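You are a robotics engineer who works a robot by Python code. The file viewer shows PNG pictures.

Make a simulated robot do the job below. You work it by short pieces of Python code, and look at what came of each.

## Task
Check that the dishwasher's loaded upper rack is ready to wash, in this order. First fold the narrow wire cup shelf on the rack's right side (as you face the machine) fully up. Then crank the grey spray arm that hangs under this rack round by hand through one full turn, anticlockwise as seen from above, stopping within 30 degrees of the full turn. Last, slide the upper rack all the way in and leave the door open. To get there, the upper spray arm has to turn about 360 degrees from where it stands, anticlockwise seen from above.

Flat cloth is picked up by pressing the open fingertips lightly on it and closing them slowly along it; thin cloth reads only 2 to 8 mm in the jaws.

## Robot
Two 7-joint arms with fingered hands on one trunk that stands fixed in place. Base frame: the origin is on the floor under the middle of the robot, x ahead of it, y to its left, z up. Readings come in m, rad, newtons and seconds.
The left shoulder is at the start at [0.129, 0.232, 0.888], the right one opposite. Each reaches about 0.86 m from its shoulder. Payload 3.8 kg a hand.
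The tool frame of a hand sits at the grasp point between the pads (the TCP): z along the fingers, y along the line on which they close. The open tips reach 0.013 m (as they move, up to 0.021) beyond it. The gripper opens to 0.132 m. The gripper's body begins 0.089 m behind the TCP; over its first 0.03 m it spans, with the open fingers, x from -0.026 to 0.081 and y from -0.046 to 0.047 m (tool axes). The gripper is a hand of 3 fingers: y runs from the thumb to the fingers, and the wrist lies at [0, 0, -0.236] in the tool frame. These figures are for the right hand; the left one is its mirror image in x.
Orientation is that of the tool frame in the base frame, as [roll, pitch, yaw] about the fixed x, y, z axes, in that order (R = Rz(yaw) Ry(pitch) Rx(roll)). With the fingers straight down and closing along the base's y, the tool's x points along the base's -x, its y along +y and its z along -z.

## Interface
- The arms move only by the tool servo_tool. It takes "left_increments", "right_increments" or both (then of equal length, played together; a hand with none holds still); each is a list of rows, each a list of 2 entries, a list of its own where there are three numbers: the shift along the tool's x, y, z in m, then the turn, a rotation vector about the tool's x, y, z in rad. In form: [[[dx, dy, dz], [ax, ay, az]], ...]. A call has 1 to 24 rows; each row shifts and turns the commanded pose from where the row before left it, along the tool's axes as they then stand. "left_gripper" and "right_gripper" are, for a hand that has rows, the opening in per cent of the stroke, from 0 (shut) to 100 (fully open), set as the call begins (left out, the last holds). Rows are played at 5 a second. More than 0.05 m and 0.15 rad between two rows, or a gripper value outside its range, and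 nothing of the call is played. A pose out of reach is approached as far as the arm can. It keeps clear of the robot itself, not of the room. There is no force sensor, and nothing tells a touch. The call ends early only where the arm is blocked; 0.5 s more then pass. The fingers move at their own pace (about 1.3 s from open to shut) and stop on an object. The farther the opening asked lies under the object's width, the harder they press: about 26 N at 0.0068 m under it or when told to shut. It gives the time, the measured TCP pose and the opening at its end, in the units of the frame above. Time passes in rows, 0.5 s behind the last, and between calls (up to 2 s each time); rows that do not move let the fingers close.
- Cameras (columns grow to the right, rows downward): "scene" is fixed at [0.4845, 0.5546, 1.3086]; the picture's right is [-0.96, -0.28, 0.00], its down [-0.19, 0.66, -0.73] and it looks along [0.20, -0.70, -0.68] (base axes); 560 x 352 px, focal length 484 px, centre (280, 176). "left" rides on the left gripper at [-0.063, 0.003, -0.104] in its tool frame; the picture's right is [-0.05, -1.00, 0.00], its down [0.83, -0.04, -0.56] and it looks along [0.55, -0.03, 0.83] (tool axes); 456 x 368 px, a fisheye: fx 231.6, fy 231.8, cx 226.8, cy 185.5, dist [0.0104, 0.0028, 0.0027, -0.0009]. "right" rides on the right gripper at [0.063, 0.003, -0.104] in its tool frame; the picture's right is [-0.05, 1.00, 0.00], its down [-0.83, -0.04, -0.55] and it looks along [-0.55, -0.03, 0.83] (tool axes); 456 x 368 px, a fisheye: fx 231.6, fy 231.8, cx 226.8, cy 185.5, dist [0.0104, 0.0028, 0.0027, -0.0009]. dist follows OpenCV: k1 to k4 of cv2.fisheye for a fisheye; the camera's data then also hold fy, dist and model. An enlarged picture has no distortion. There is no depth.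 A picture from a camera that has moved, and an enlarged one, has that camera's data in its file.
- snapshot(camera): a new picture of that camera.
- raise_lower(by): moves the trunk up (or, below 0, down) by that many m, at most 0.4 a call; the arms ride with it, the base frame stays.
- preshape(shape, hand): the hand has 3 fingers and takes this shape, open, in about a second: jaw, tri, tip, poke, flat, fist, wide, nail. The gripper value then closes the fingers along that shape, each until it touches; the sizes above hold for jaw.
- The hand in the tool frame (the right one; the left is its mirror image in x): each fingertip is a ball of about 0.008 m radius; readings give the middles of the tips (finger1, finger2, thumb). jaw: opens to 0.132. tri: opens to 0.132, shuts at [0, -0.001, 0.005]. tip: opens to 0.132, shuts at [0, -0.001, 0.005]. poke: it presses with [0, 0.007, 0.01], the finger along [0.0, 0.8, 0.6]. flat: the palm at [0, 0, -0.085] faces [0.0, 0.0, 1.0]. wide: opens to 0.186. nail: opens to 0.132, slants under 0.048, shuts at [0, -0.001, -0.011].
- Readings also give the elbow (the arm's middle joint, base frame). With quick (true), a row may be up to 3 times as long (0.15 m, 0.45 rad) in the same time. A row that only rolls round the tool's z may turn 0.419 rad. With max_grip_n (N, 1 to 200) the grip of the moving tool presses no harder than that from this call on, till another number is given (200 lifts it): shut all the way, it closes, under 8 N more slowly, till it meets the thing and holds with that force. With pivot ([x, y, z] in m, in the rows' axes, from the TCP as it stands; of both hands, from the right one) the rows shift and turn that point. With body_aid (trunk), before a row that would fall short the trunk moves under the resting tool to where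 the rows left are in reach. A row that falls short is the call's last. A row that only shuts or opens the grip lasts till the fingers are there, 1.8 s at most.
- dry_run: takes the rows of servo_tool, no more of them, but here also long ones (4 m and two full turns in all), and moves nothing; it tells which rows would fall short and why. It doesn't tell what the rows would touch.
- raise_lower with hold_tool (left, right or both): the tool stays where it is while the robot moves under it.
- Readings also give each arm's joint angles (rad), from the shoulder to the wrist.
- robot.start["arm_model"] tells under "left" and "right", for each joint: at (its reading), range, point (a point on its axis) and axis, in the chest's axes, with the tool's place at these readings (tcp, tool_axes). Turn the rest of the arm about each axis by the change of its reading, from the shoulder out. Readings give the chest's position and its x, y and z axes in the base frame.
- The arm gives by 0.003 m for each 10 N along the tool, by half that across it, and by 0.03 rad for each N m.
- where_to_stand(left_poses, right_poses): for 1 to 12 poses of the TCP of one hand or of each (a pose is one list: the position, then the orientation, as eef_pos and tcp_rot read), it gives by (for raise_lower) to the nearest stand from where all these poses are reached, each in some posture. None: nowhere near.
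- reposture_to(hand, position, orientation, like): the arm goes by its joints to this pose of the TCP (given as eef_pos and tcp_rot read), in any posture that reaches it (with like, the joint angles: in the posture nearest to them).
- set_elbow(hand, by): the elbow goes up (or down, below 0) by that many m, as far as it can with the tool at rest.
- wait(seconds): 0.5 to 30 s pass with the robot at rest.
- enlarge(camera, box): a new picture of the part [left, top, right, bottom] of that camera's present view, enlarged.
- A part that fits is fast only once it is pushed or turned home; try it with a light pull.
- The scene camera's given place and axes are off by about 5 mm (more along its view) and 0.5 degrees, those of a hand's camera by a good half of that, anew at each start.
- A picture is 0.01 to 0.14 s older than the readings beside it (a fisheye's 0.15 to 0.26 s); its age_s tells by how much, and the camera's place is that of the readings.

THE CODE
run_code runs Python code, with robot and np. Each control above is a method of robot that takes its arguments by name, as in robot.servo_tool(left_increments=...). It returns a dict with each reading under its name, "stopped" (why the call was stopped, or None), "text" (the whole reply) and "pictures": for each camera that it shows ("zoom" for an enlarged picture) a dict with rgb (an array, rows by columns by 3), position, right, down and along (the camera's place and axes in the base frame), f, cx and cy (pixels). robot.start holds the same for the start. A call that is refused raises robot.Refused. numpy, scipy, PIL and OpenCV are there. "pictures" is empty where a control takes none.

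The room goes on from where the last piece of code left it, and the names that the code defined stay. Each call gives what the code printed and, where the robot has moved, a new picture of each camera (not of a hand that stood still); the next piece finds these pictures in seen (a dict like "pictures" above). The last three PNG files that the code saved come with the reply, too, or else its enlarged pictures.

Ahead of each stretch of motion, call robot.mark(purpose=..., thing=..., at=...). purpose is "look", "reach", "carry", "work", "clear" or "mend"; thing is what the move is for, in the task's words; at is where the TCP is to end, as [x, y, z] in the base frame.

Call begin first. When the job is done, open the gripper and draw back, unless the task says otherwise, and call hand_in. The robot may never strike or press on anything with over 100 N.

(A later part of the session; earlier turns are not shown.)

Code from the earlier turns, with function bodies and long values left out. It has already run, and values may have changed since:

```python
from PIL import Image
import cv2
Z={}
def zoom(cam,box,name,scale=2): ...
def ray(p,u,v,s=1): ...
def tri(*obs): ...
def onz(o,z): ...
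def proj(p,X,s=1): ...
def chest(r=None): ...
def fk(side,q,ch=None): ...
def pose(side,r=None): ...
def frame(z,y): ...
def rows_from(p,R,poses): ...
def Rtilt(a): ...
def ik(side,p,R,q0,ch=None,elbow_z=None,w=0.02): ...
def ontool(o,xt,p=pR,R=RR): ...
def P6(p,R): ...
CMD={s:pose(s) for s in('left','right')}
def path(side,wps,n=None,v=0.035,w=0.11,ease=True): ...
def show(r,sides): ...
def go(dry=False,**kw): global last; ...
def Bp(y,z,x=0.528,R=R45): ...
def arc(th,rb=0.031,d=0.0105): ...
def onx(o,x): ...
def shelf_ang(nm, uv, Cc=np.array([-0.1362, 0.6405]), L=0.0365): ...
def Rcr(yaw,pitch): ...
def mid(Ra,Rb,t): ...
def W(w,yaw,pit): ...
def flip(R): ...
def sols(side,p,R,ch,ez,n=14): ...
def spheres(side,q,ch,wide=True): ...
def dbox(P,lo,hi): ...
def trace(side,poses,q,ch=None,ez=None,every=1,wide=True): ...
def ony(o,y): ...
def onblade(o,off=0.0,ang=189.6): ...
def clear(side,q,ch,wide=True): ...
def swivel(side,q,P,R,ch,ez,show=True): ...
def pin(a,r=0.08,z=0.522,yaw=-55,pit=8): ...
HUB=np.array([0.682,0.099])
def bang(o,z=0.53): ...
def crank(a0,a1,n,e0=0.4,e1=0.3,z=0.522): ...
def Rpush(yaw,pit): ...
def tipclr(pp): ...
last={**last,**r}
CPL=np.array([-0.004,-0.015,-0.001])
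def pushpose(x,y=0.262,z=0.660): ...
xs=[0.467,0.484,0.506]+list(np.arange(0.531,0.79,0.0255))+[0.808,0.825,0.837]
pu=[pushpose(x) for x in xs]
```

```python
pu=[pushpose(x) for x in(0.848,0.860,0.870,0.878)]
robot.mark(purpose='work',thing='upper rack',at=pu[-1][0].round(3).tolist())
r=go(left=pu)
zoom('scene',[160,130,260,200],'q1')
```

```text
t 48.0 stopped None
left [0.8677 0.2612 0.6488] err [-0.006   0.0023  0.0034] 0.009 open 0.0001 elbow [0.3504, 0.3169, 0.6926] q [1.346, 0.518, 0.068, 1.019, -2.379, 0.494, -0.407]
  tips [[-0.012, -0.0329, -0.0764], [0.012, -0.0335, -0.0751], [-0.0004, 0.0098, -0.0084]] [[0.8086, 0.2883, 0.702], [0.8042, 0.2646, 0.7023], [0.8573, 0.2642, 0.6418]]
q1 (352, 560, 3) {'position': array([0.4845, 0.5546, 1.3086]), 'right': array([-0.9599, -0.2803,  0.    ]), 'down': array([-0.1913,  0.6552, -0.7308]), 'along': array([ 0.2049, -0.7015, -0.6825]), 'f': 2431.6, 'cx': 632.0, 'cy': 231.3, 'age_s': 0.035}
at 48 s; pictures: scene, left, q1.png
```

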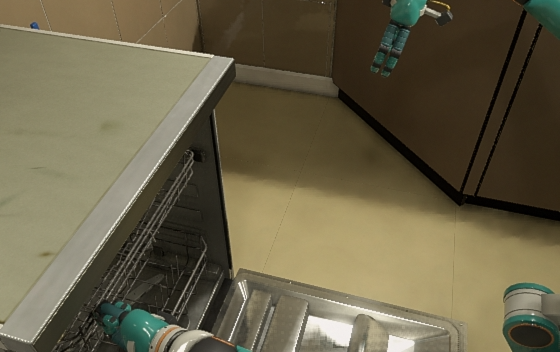

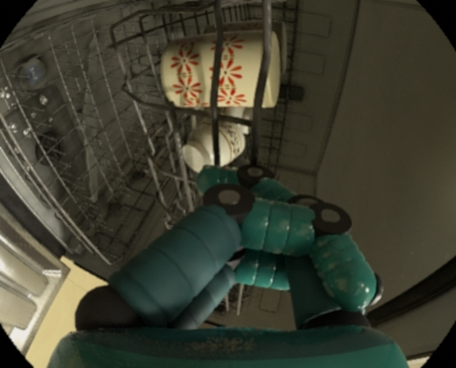

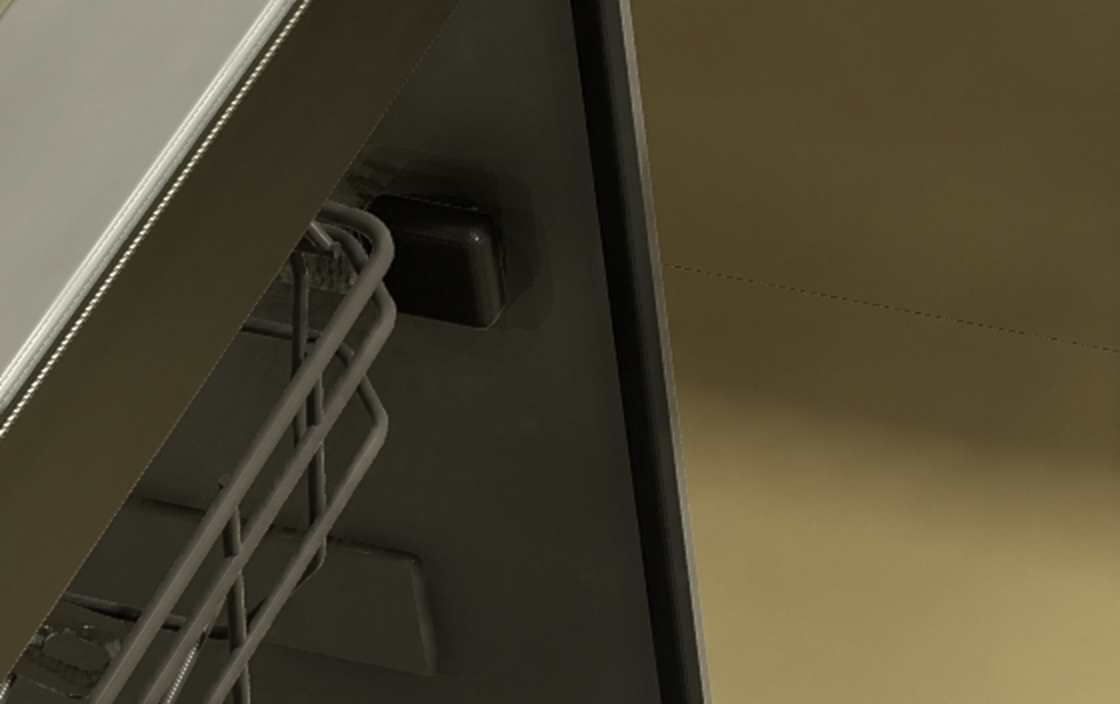

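```python
print(onz(('q1',385,235),0.662))
pu=[pushpose(0.882)]
robot.mark(purpose='work',thing='upper rack',at=pu[-1][0].round(3).tolist())
r=go(left=pu)
zoom('scene',[160,130,260,200],'q2')
a=cv2.cvtColor(Z['q1']['rgb'],cv2.COLOR_RGB2GRAY).astype(np.float32)[120:340,40:210];b=cv2.cvtColor(Z['q2']['rgb'],cv2.COLOR_RGB2GRAY).astype(np.float32)[120:340,40:210]
print('shift px (0.43 mm each)',cv2.phaseCorrelate(a,b))
```

```text
[ 0.871  -0.1252  0.662 ]
t 48.7 stopped None
left [0.8695 0.2603 0.6505] err [-0.0082  0.0014  0.0051] 0.014 open 0.0001 elbow [0.354, 0.3185, 0.6953] q [1.353, 0.52, 0.065, 1.007, -2.368, 0.485, -0.417]
  tips [[-0.012, -0.0329, -0.0764], [0.012, -0.0335, -0.0751], [-0.0001, 0.0097, -0.0094]] [[0.81, 0.2872, 0.7034], [0.8057, 0.2636, 0.7037], [0.8581, 0.2632, 0.6438]]
q2 (352, 560, 3) {'position': array([0.4845, 0.5546, 1.3086]), 'right': array([-0.9599, -0.2803,  0.    ]), 'down': array([-0.1913,  0.6552, -0.7308]), 'along': array([ 0.2049, -0.7015, -0.6825]), 'f': 2431.6, 'cx': 632.0, 'cy': 231.3, 'age_s': 0.034}
shift px (0.43 mm each) ((-0.0033892639136610114, 0.5175479487981107), 0.9808895205509516)
at 49 s; pictures: scene, q2.png
```

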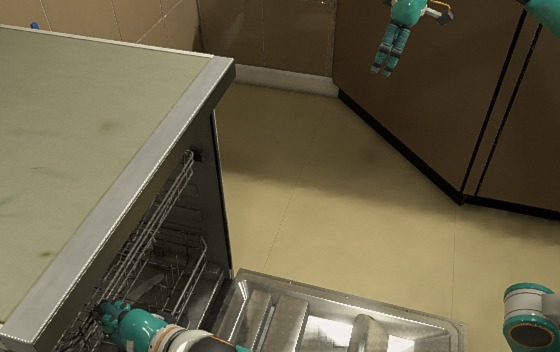

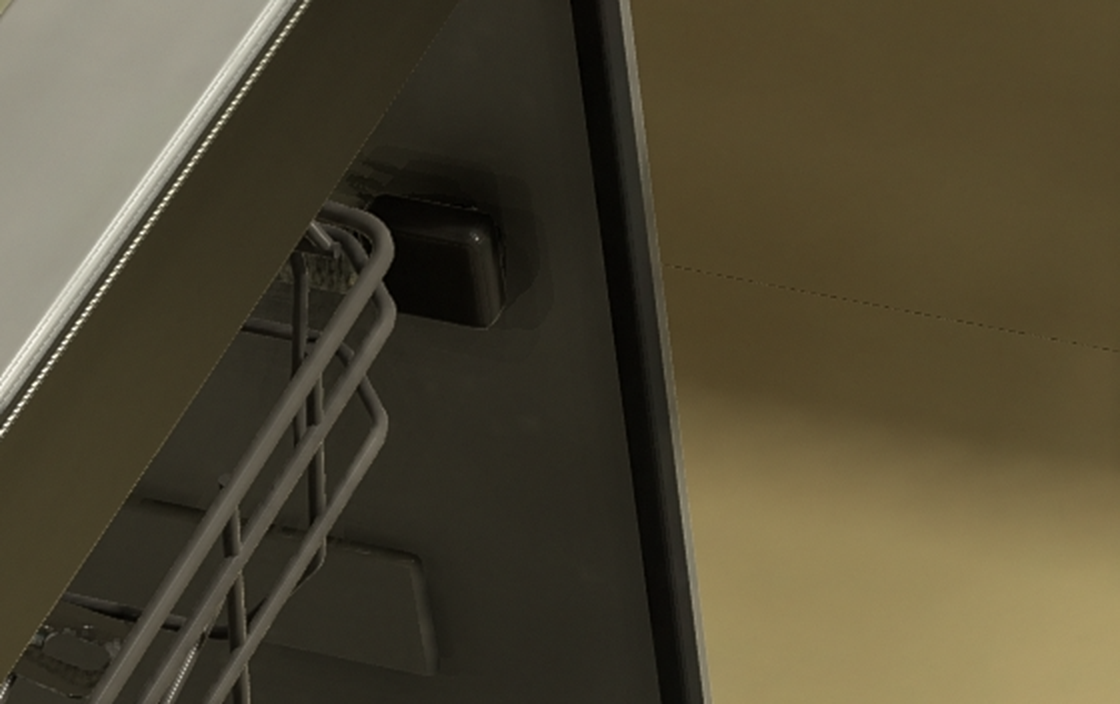

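```python
p0,R0_=CMD['left']
pw=path('left',[(p0+[-0.04,0,0],R0_),(np.array([0.63,0.25,0.66]),Rcr(-18,-17))],n=9)
go(dry=True,left=pw)
robot.mark(purpose='clear',thing='upper rack',at=pw[-1][0].round(3).tolist())
r=go(left=pw)
r=robot.preshape(shape='jaw',hand='left');last={**last,**r};show(r,['left'])
zoom('scene',[160,130,260,200],'q3')
zoom('left',[170,20,340,190],'f1')
zoom('left',[200,120,330,250],'f2')
```

```text
every row is in reach
left fingertips at the last pose, as now bent (base frame): [[0.573, 0.282, 0.715], [0.567, 0.258, 0.715], [0.619, 0.254, 0.654]]
t 50.9 stopped None
left [0.6299 0.2504 0.6612] err [-0.0001  0.0004  0.0012] 0.01 open 0.0001 elbow [0.1506, 0.3552, 0.5951] q [0.672, 0.436, 0.22, 2.098, -2.562, 0.855, -0.124]
  tips [[-0.0122, -0.033, -0.0782], [0.0113, -0.0341, -0.0771], [0.0001, 0.0052, -0.0047]] [[0.5713, 0.2818, 0.7153], [0.5655, 0.259, 0.7161], [0.6241, 0.2521, 0.6576]]
t 51.8 stopped None
left [0.6304 0.2504 0.6608] err [0.0004 0.0004 0.0008] 0.008 open 0.0579 elbow [0.1511, 0.3548, 0.5948] q [0.674, 0.436, 0.22, 2.094, -2.56, 0.853, -0.126]
  tips [[-0.0124, -0.0463, -0.0514], [0.0119, -0.0468, -0.0513], [0.0001, -0.0443, 0.0138]] [[0.6001, 0.2732, 0.7199], [0.5929, 0.25, 0.7205], [0.6552, 0.2425, 0.6992]]
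q3 (352, 560, 3) {'position': array([0.4845, 0.5546, 1.3086]), 'right': array([-0.9599, -0.2803,  0.    ]), 'down': array([-0.1913,  0.6552, -0.7308]), 'along': array([ 0.2049, -0.7015, -0.6825]), 'f': 2431.6, 'cx': 632.0, 'cy': 231.3, 'age_s': 0.034}
f1 (456, 456, 3) {'position': array([0.5516, 0.3411, 0.688 ]), 'right': array([ 0.2922, -0.0338,  0.9558]), 'down': array([-0.7458, -0.6337,  0.2057]), 'along': array([ 0.5987, -0.7728, -0.2103]), 'f': 468.8, 'cx': 145.9, 'cy': 445.9, 'age_s': 0.2}
f2 (456, 456, 3) {'position': array([0.5516, 0.341 , 0.6879]), 'right': array([ 0.2923, -0.0336,  0.9558]), 'down': array([-0.7457, -0.6337,  0.2058]), 'along': array([ 0.5987, -0.7728, -0.2103]), 'f': 739.9, 'cx': 90.6, 'cy': 229.6, 'age_s': 0.222}
at 53 s; pictures: scene, left, q3.png, f1.png, f2.png
```

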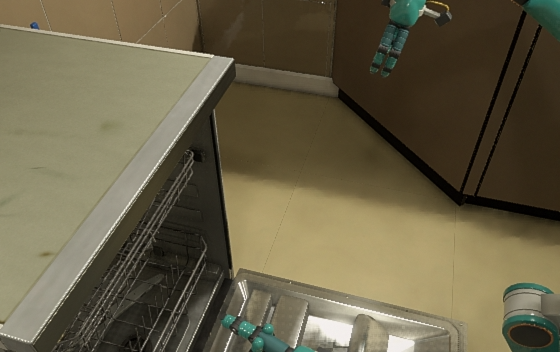

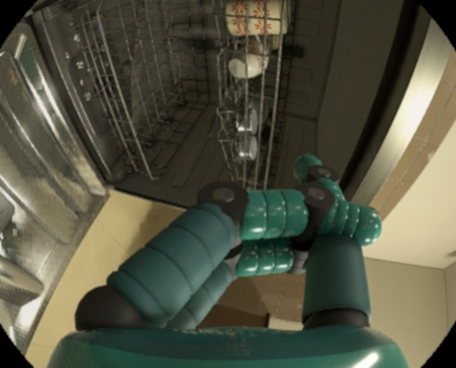

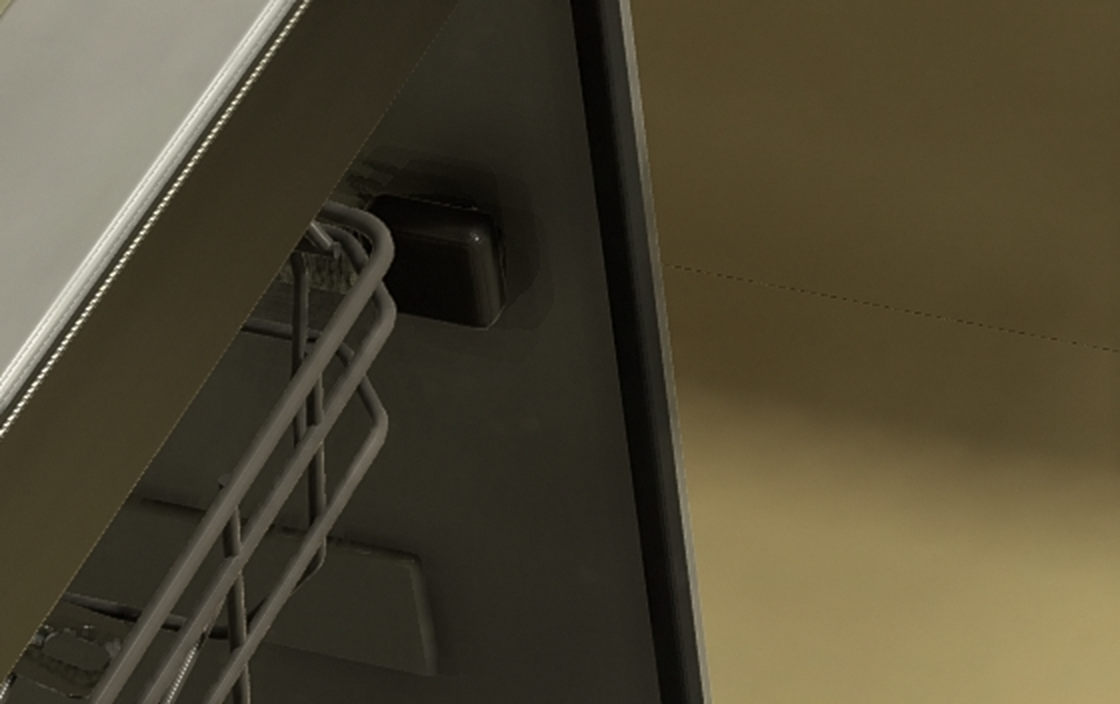

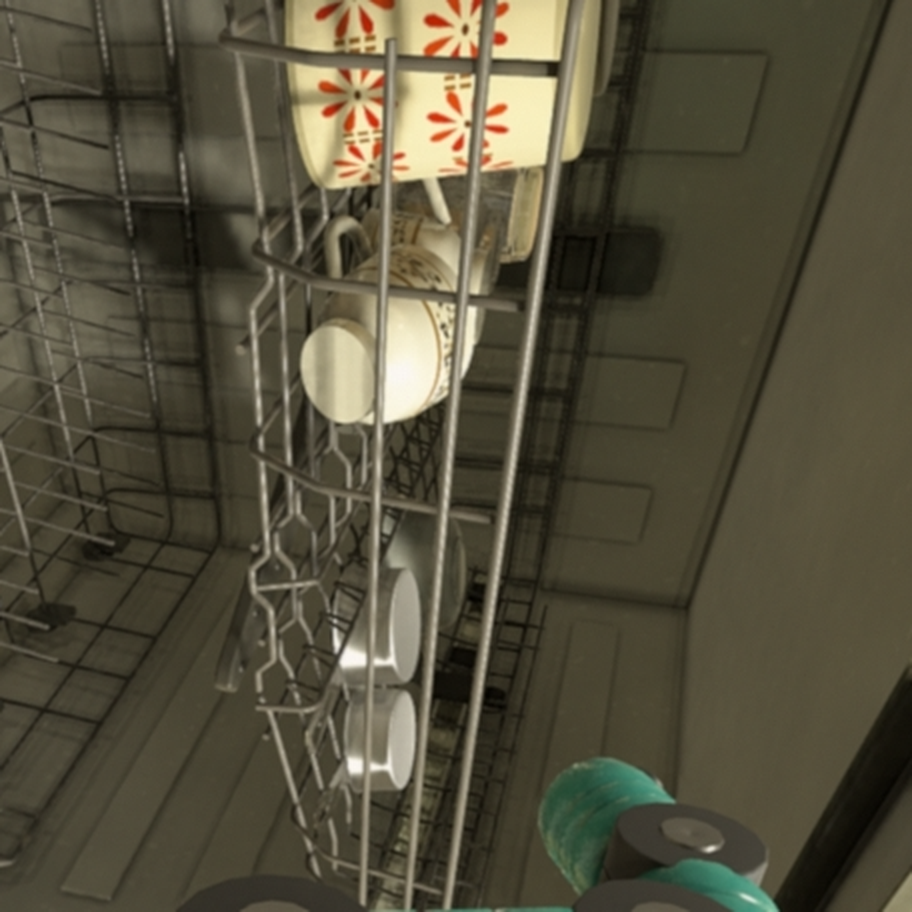

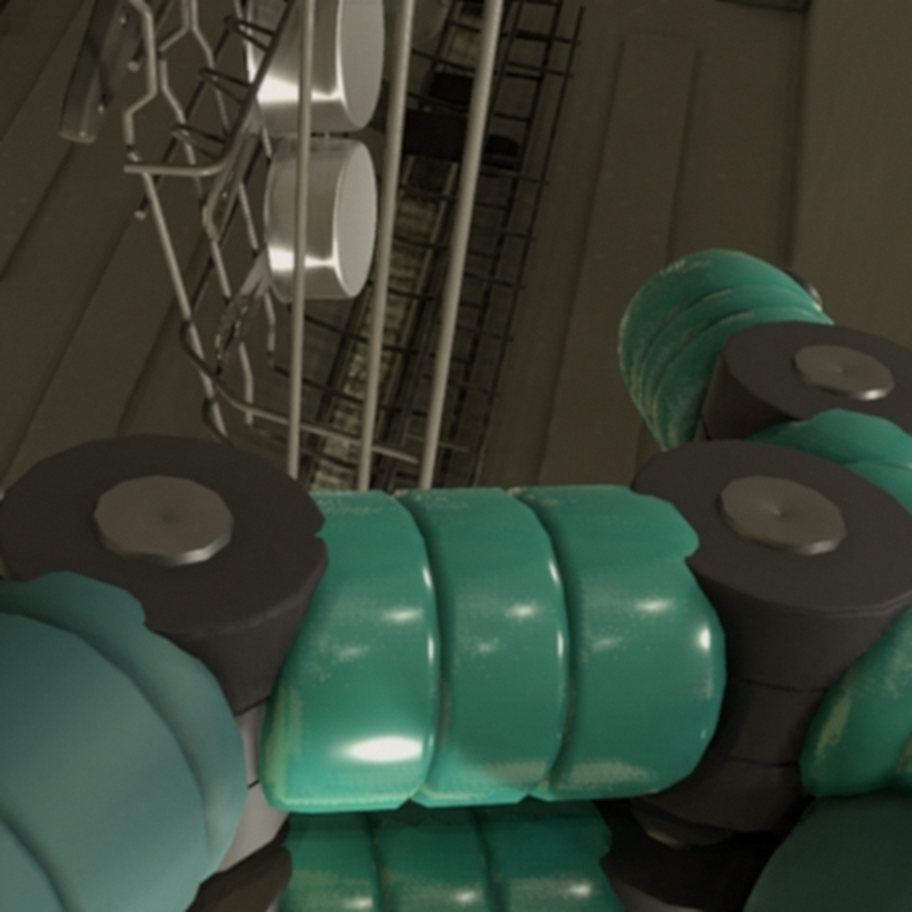

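```python
r=robot.wait(seconds=1.0);last={**last,**r};show(r,['left'])
zoom('left',[200,100,310,215],'f3')
H2=HUB+[0.433,0]
for a in(190,199,210): print(a,proj('f1',[H2[0]+0.215*np.cos(np.radians(a)),H2[1]+0.215*np.sin(np.radians(a)),0.525]).round(0))
im=np.array(Image.open('f3.png'))
for x in np.arange(0.50,0.81,0.034):
    u=proj('f3',[x+0.433,-0.140,0.679]);cv2.circle(im,(int(u[0]),int(u[1])),5,(255,0,0),1)
    u=proj('f3',[x+0.433,-0.102,0.647]);cv2.circle(im,(int(u[0]),int(u[1])),5,(0,120,255),1)
im=(255*(im/255.)**0.65).astype(np.uint8);Image.fromarray(im).save('f3o.png')
```

```text
t 56.2 stopped None
left [0.6304 0.2504 0.6608] err [0.0004 0.0004 0.0008] 0.008 open 0.0579 elbow [0.1511, 0.3548, 0.5948] q [0.674, 0.436, 0.22, 2.094, -2.56, 0.853, -0.126]
  tips [[-0.0119, -0.0497, -0.0522], [0.0116, -0.0499, -0.0509], [0.0, -0.0479, 0.0128]] [[0.6001, 0.2727, 0.7234], [0.5942, 0.2499, 0.7233], [0.6553, 0.2426, 0.703]]
f3 (456, 456, 3) {'position': array([0.5516, 0.341 , 0.6879]), 'right': array([ 0.2923, -0.0336,  0.9558]), 'down': array([-0.7457, -0.6337,  0.2058]), 'along': array([ 0.5987, -0.7728, -0.2103]), 'f': 847.9, 'cx': 112.5, 'cy': 342.4, 'age_s': 0.225}
190 [204. 651.]
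199 [216. 693.]
210 [233. 727.]
at 56 s; pictures: scene, f3.png, f3o.png
```

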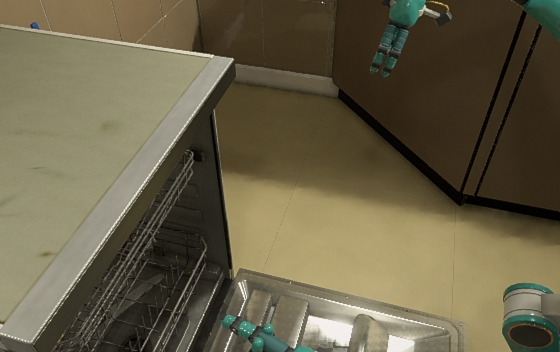

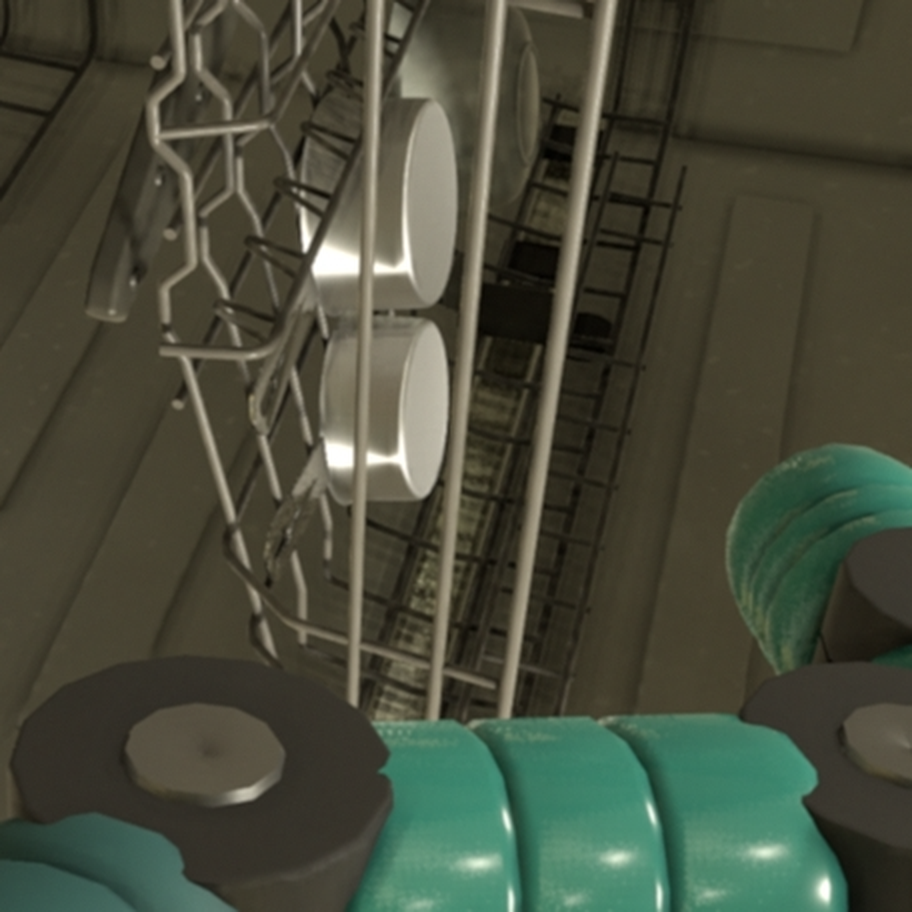

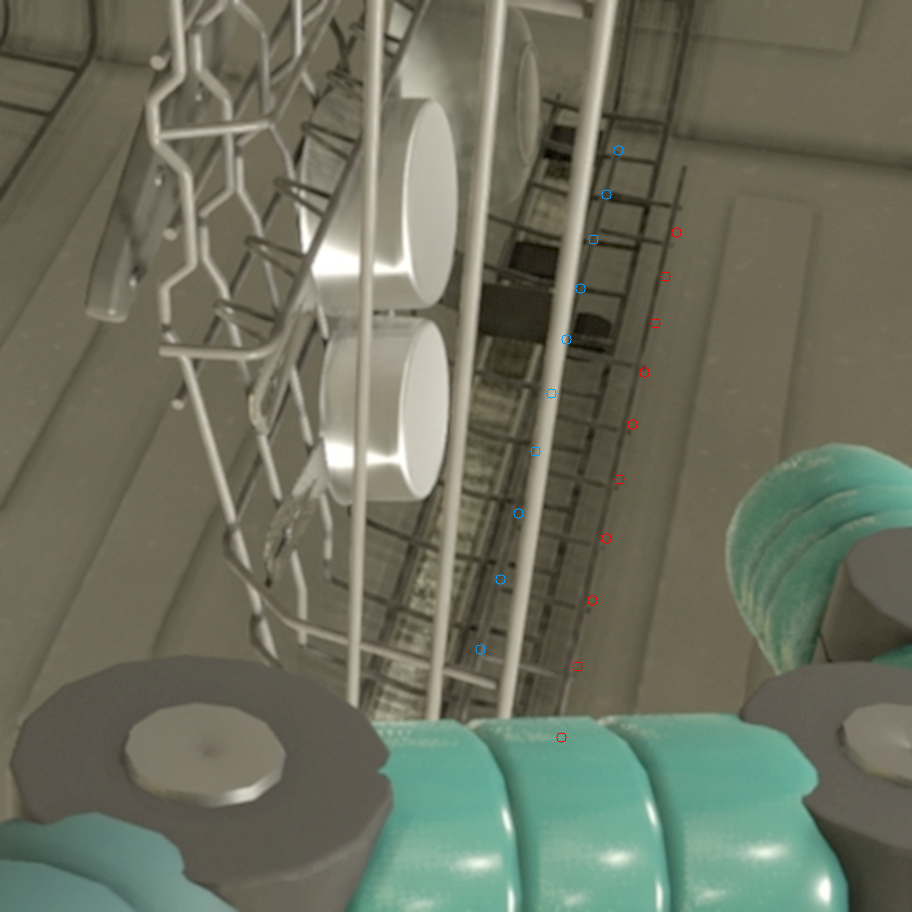

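```python
robot.mark(purpose='clear',thing='upper rack',at=CMD['left'][0].round(3).tolist())
r=go(left=[CMD['left']],left_gripper=100);print(r['left_shape'])
```

```text
t 56.9 stopped None
left [0.6304 0.2504 0.6608] err [0.0004 0.0004 0.0008] 0.008 open 0.0579 elbow [0.1511, 0.3548, 0.5948] q [0.674, 0.436, 0.22, 2.094, -2.56, 0.853, -0.126]
  tips [[-0.0119, -0.0497, -0.0522], [0.0116, -0.0499, -0.0509], [0.0, -0.0479, 0.0128]] [[0.6001, 0.2727, 0.7234], [0.5942, 0.2499, 0.7233], [0.6553, 0.2426, 0.703]]
jaw
at 57 s; pictures: scene
```

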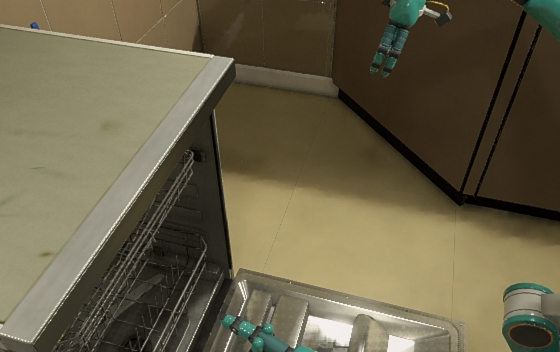

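```python
zoom('left',[190,130,410,350],'h1')
zoom('scene',[215,300,310,352],'h2')
zoom('right',[385,90,456,190],'h3')
```

```text
h1 (456, 456, 3) {'position': array([0.5516, 0.341 , 0.688 ]), 'right': array([ 0.2923, -0.0336,  0.9558]), 'down': array([-0.7457, -0.6337,  0.2058]), 'along': array([ 0.5987, -0.7728, -0.2103]), 'f': 309.2, 'cx': 59.3, 'cy': 97.8, 'age_s': 0.21}
h2 (352, 560, 3) {'position': array([0.4845, 0.5546, 1.3086]), 'right': array([-0.9599, -0.2803,  0.    ]), 'down': array([-0.1913,  0.6552, -0.7308]), 'along': array([ 0.2049, -0.7015, -0.6825]), 'f': 2850.4, 'cx': 383.2, 'cy': -685.5, 'age_s': 0.042}
h3 (456, 456, 3) {'position': array([ 0.4451, -0.3365,  0.903 ]), 'right': array([0.0521, 0.9986, 0.0113]), 'down': array([ 0.6733, -0.0435,  0.7381]), 'along': array([ 0.7375, -0.0309, -0.6747]), 'f': 559.0, 'cx': -451.6, 'cy': 408.7, 'age_s': 0.178}
at 60 s; pictures: h1.png, h2.png, h3.png
```

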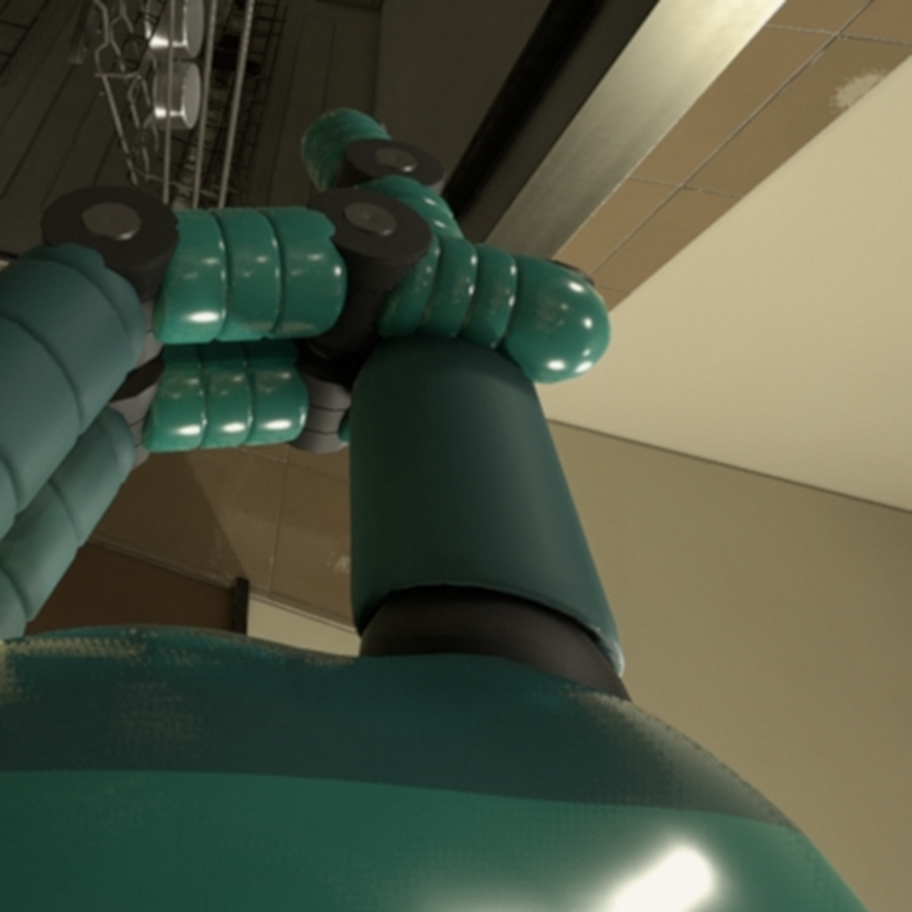

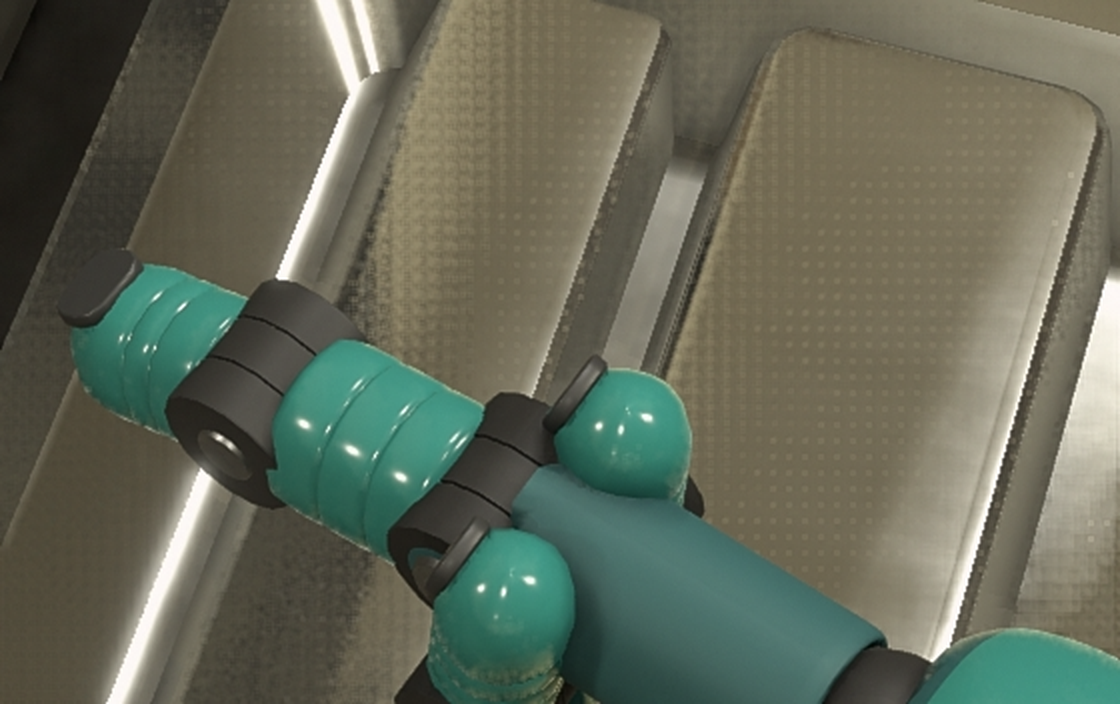

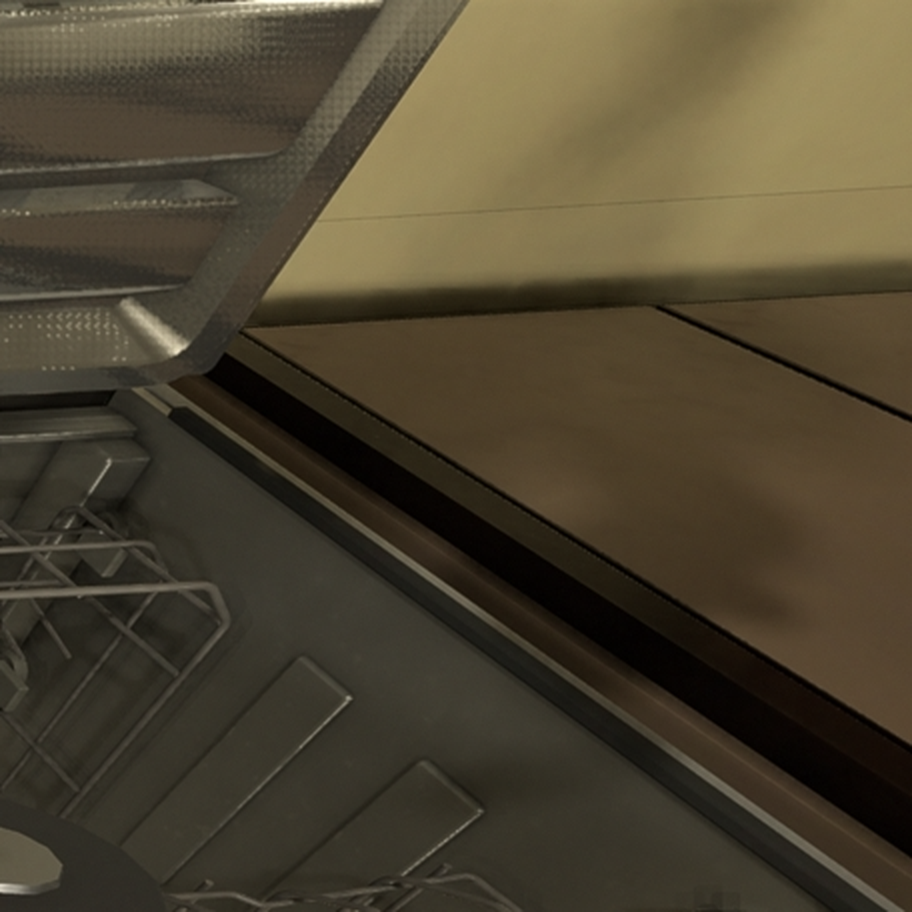

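```python
robot.mark(purpose='mend',thing='left hand',at=CMD['left'][0].round(3).tolist())
r=robot.preshape(shape='wide',hand='left');last={**last,**r};show(r,['left']);print(r['left_shape'])
```

```text
t 61.3 stopped None
left [0.6304 0.2504 0.6608] err [0.0004 0.0004 0.0008] 0.008 open 0.0614 elbow [0.1511, 0.3548, 0.5948] q [0.674, 0.436, 0.22, 2.094, -2.56, 0.853, -0.126]
  tips [[-0.013, -0.0577, -0.0542], [0.0118, -0.0579, -0.0533], [-0.0004, -0.063, 0.0076]] [[0.6008, 0.2736, 0.7317], [0.5942, 0.2497, 0.7317], [0.6549, 0.2432, 0.7189]]
wide
at 61 s; pictures: scene, left
```

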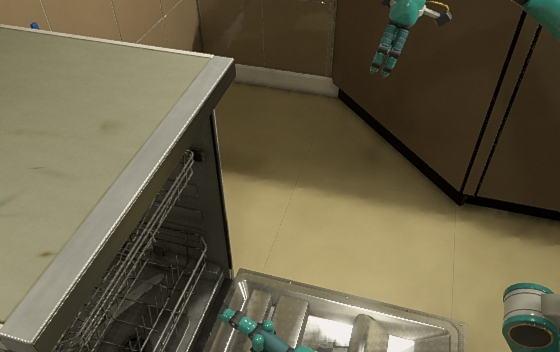

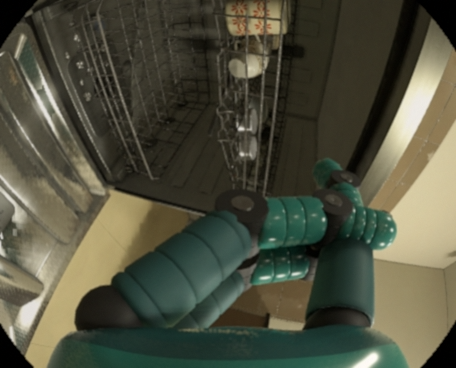

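```python
r=robot.preshape(shape='poke',hand='left');last={**last,**r};show(r,['left']);print(r['left_shape'])
```

```text
t 65.0 stopped None
left [0.6303 0.2504 0.6608] err [0.0003 0.0004 0.0008] 0.008 open 0.0 elbow [0.1511, 0.3548, 0.5948] q [0.674, 0.436, 0.22, 2.096, -2.56, 0.853, -0.126]
  tips [[-0.0115, 0.0053, -0.0236], [0.0126, 0.0057, -0.0227], [-0.0009, 0.0321, -0.0155]] [[0.6108, 0.2687, 0.6625], [0.6042, 0.2455, 0.6619], [0.6076, 0.2585, 0.6345]]
poke
at 65 s; pictures: scene, left
```

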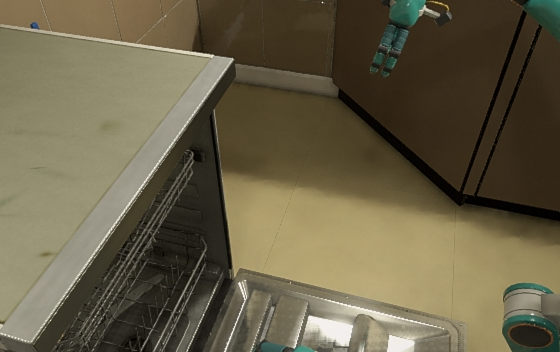

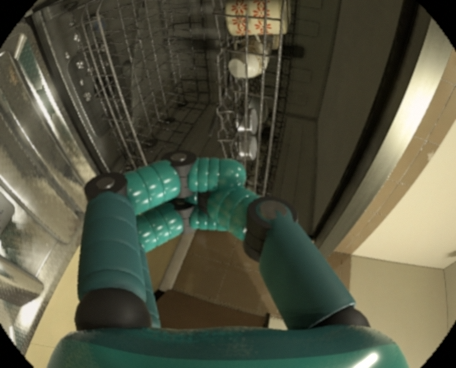

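```python
r=robot.preshape(shape='jaw',hand='left');last={**last,**r};show(r,['left']);print(r['left_shape'])
```

```text
t 65.9 stopped None
left [0.6304 0.2504 0.6608] err [0.0004 0.0004 0.0008] 0.008 open 0.1318 elbow [0.1511, 0.3548, 0.5948] q [0.674, 0.436, 0.22, 2.094, -2.56, 0.853, -0.126]
  tips [[-0.012, 0.0711, 0.0068], [0.0117, 0.0713, 0.0072], [0.0009, -0.0679, 0.0071]] [[0.6206, 0.2659, 0.5907], [0.6137, 0.2432, 0.5905], [0.6554, 0.2417, 0.7238]]
jaw
at 66 s; pictures: scene, left
```

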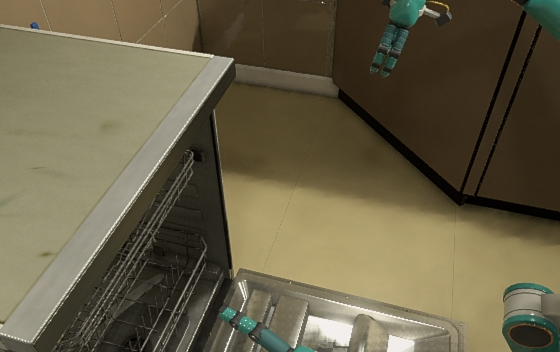

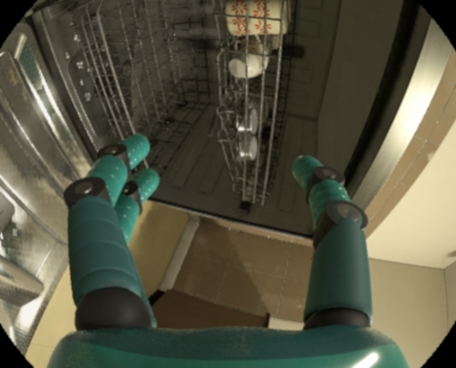

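Request:
hand_in()

```text
Handed in.
```

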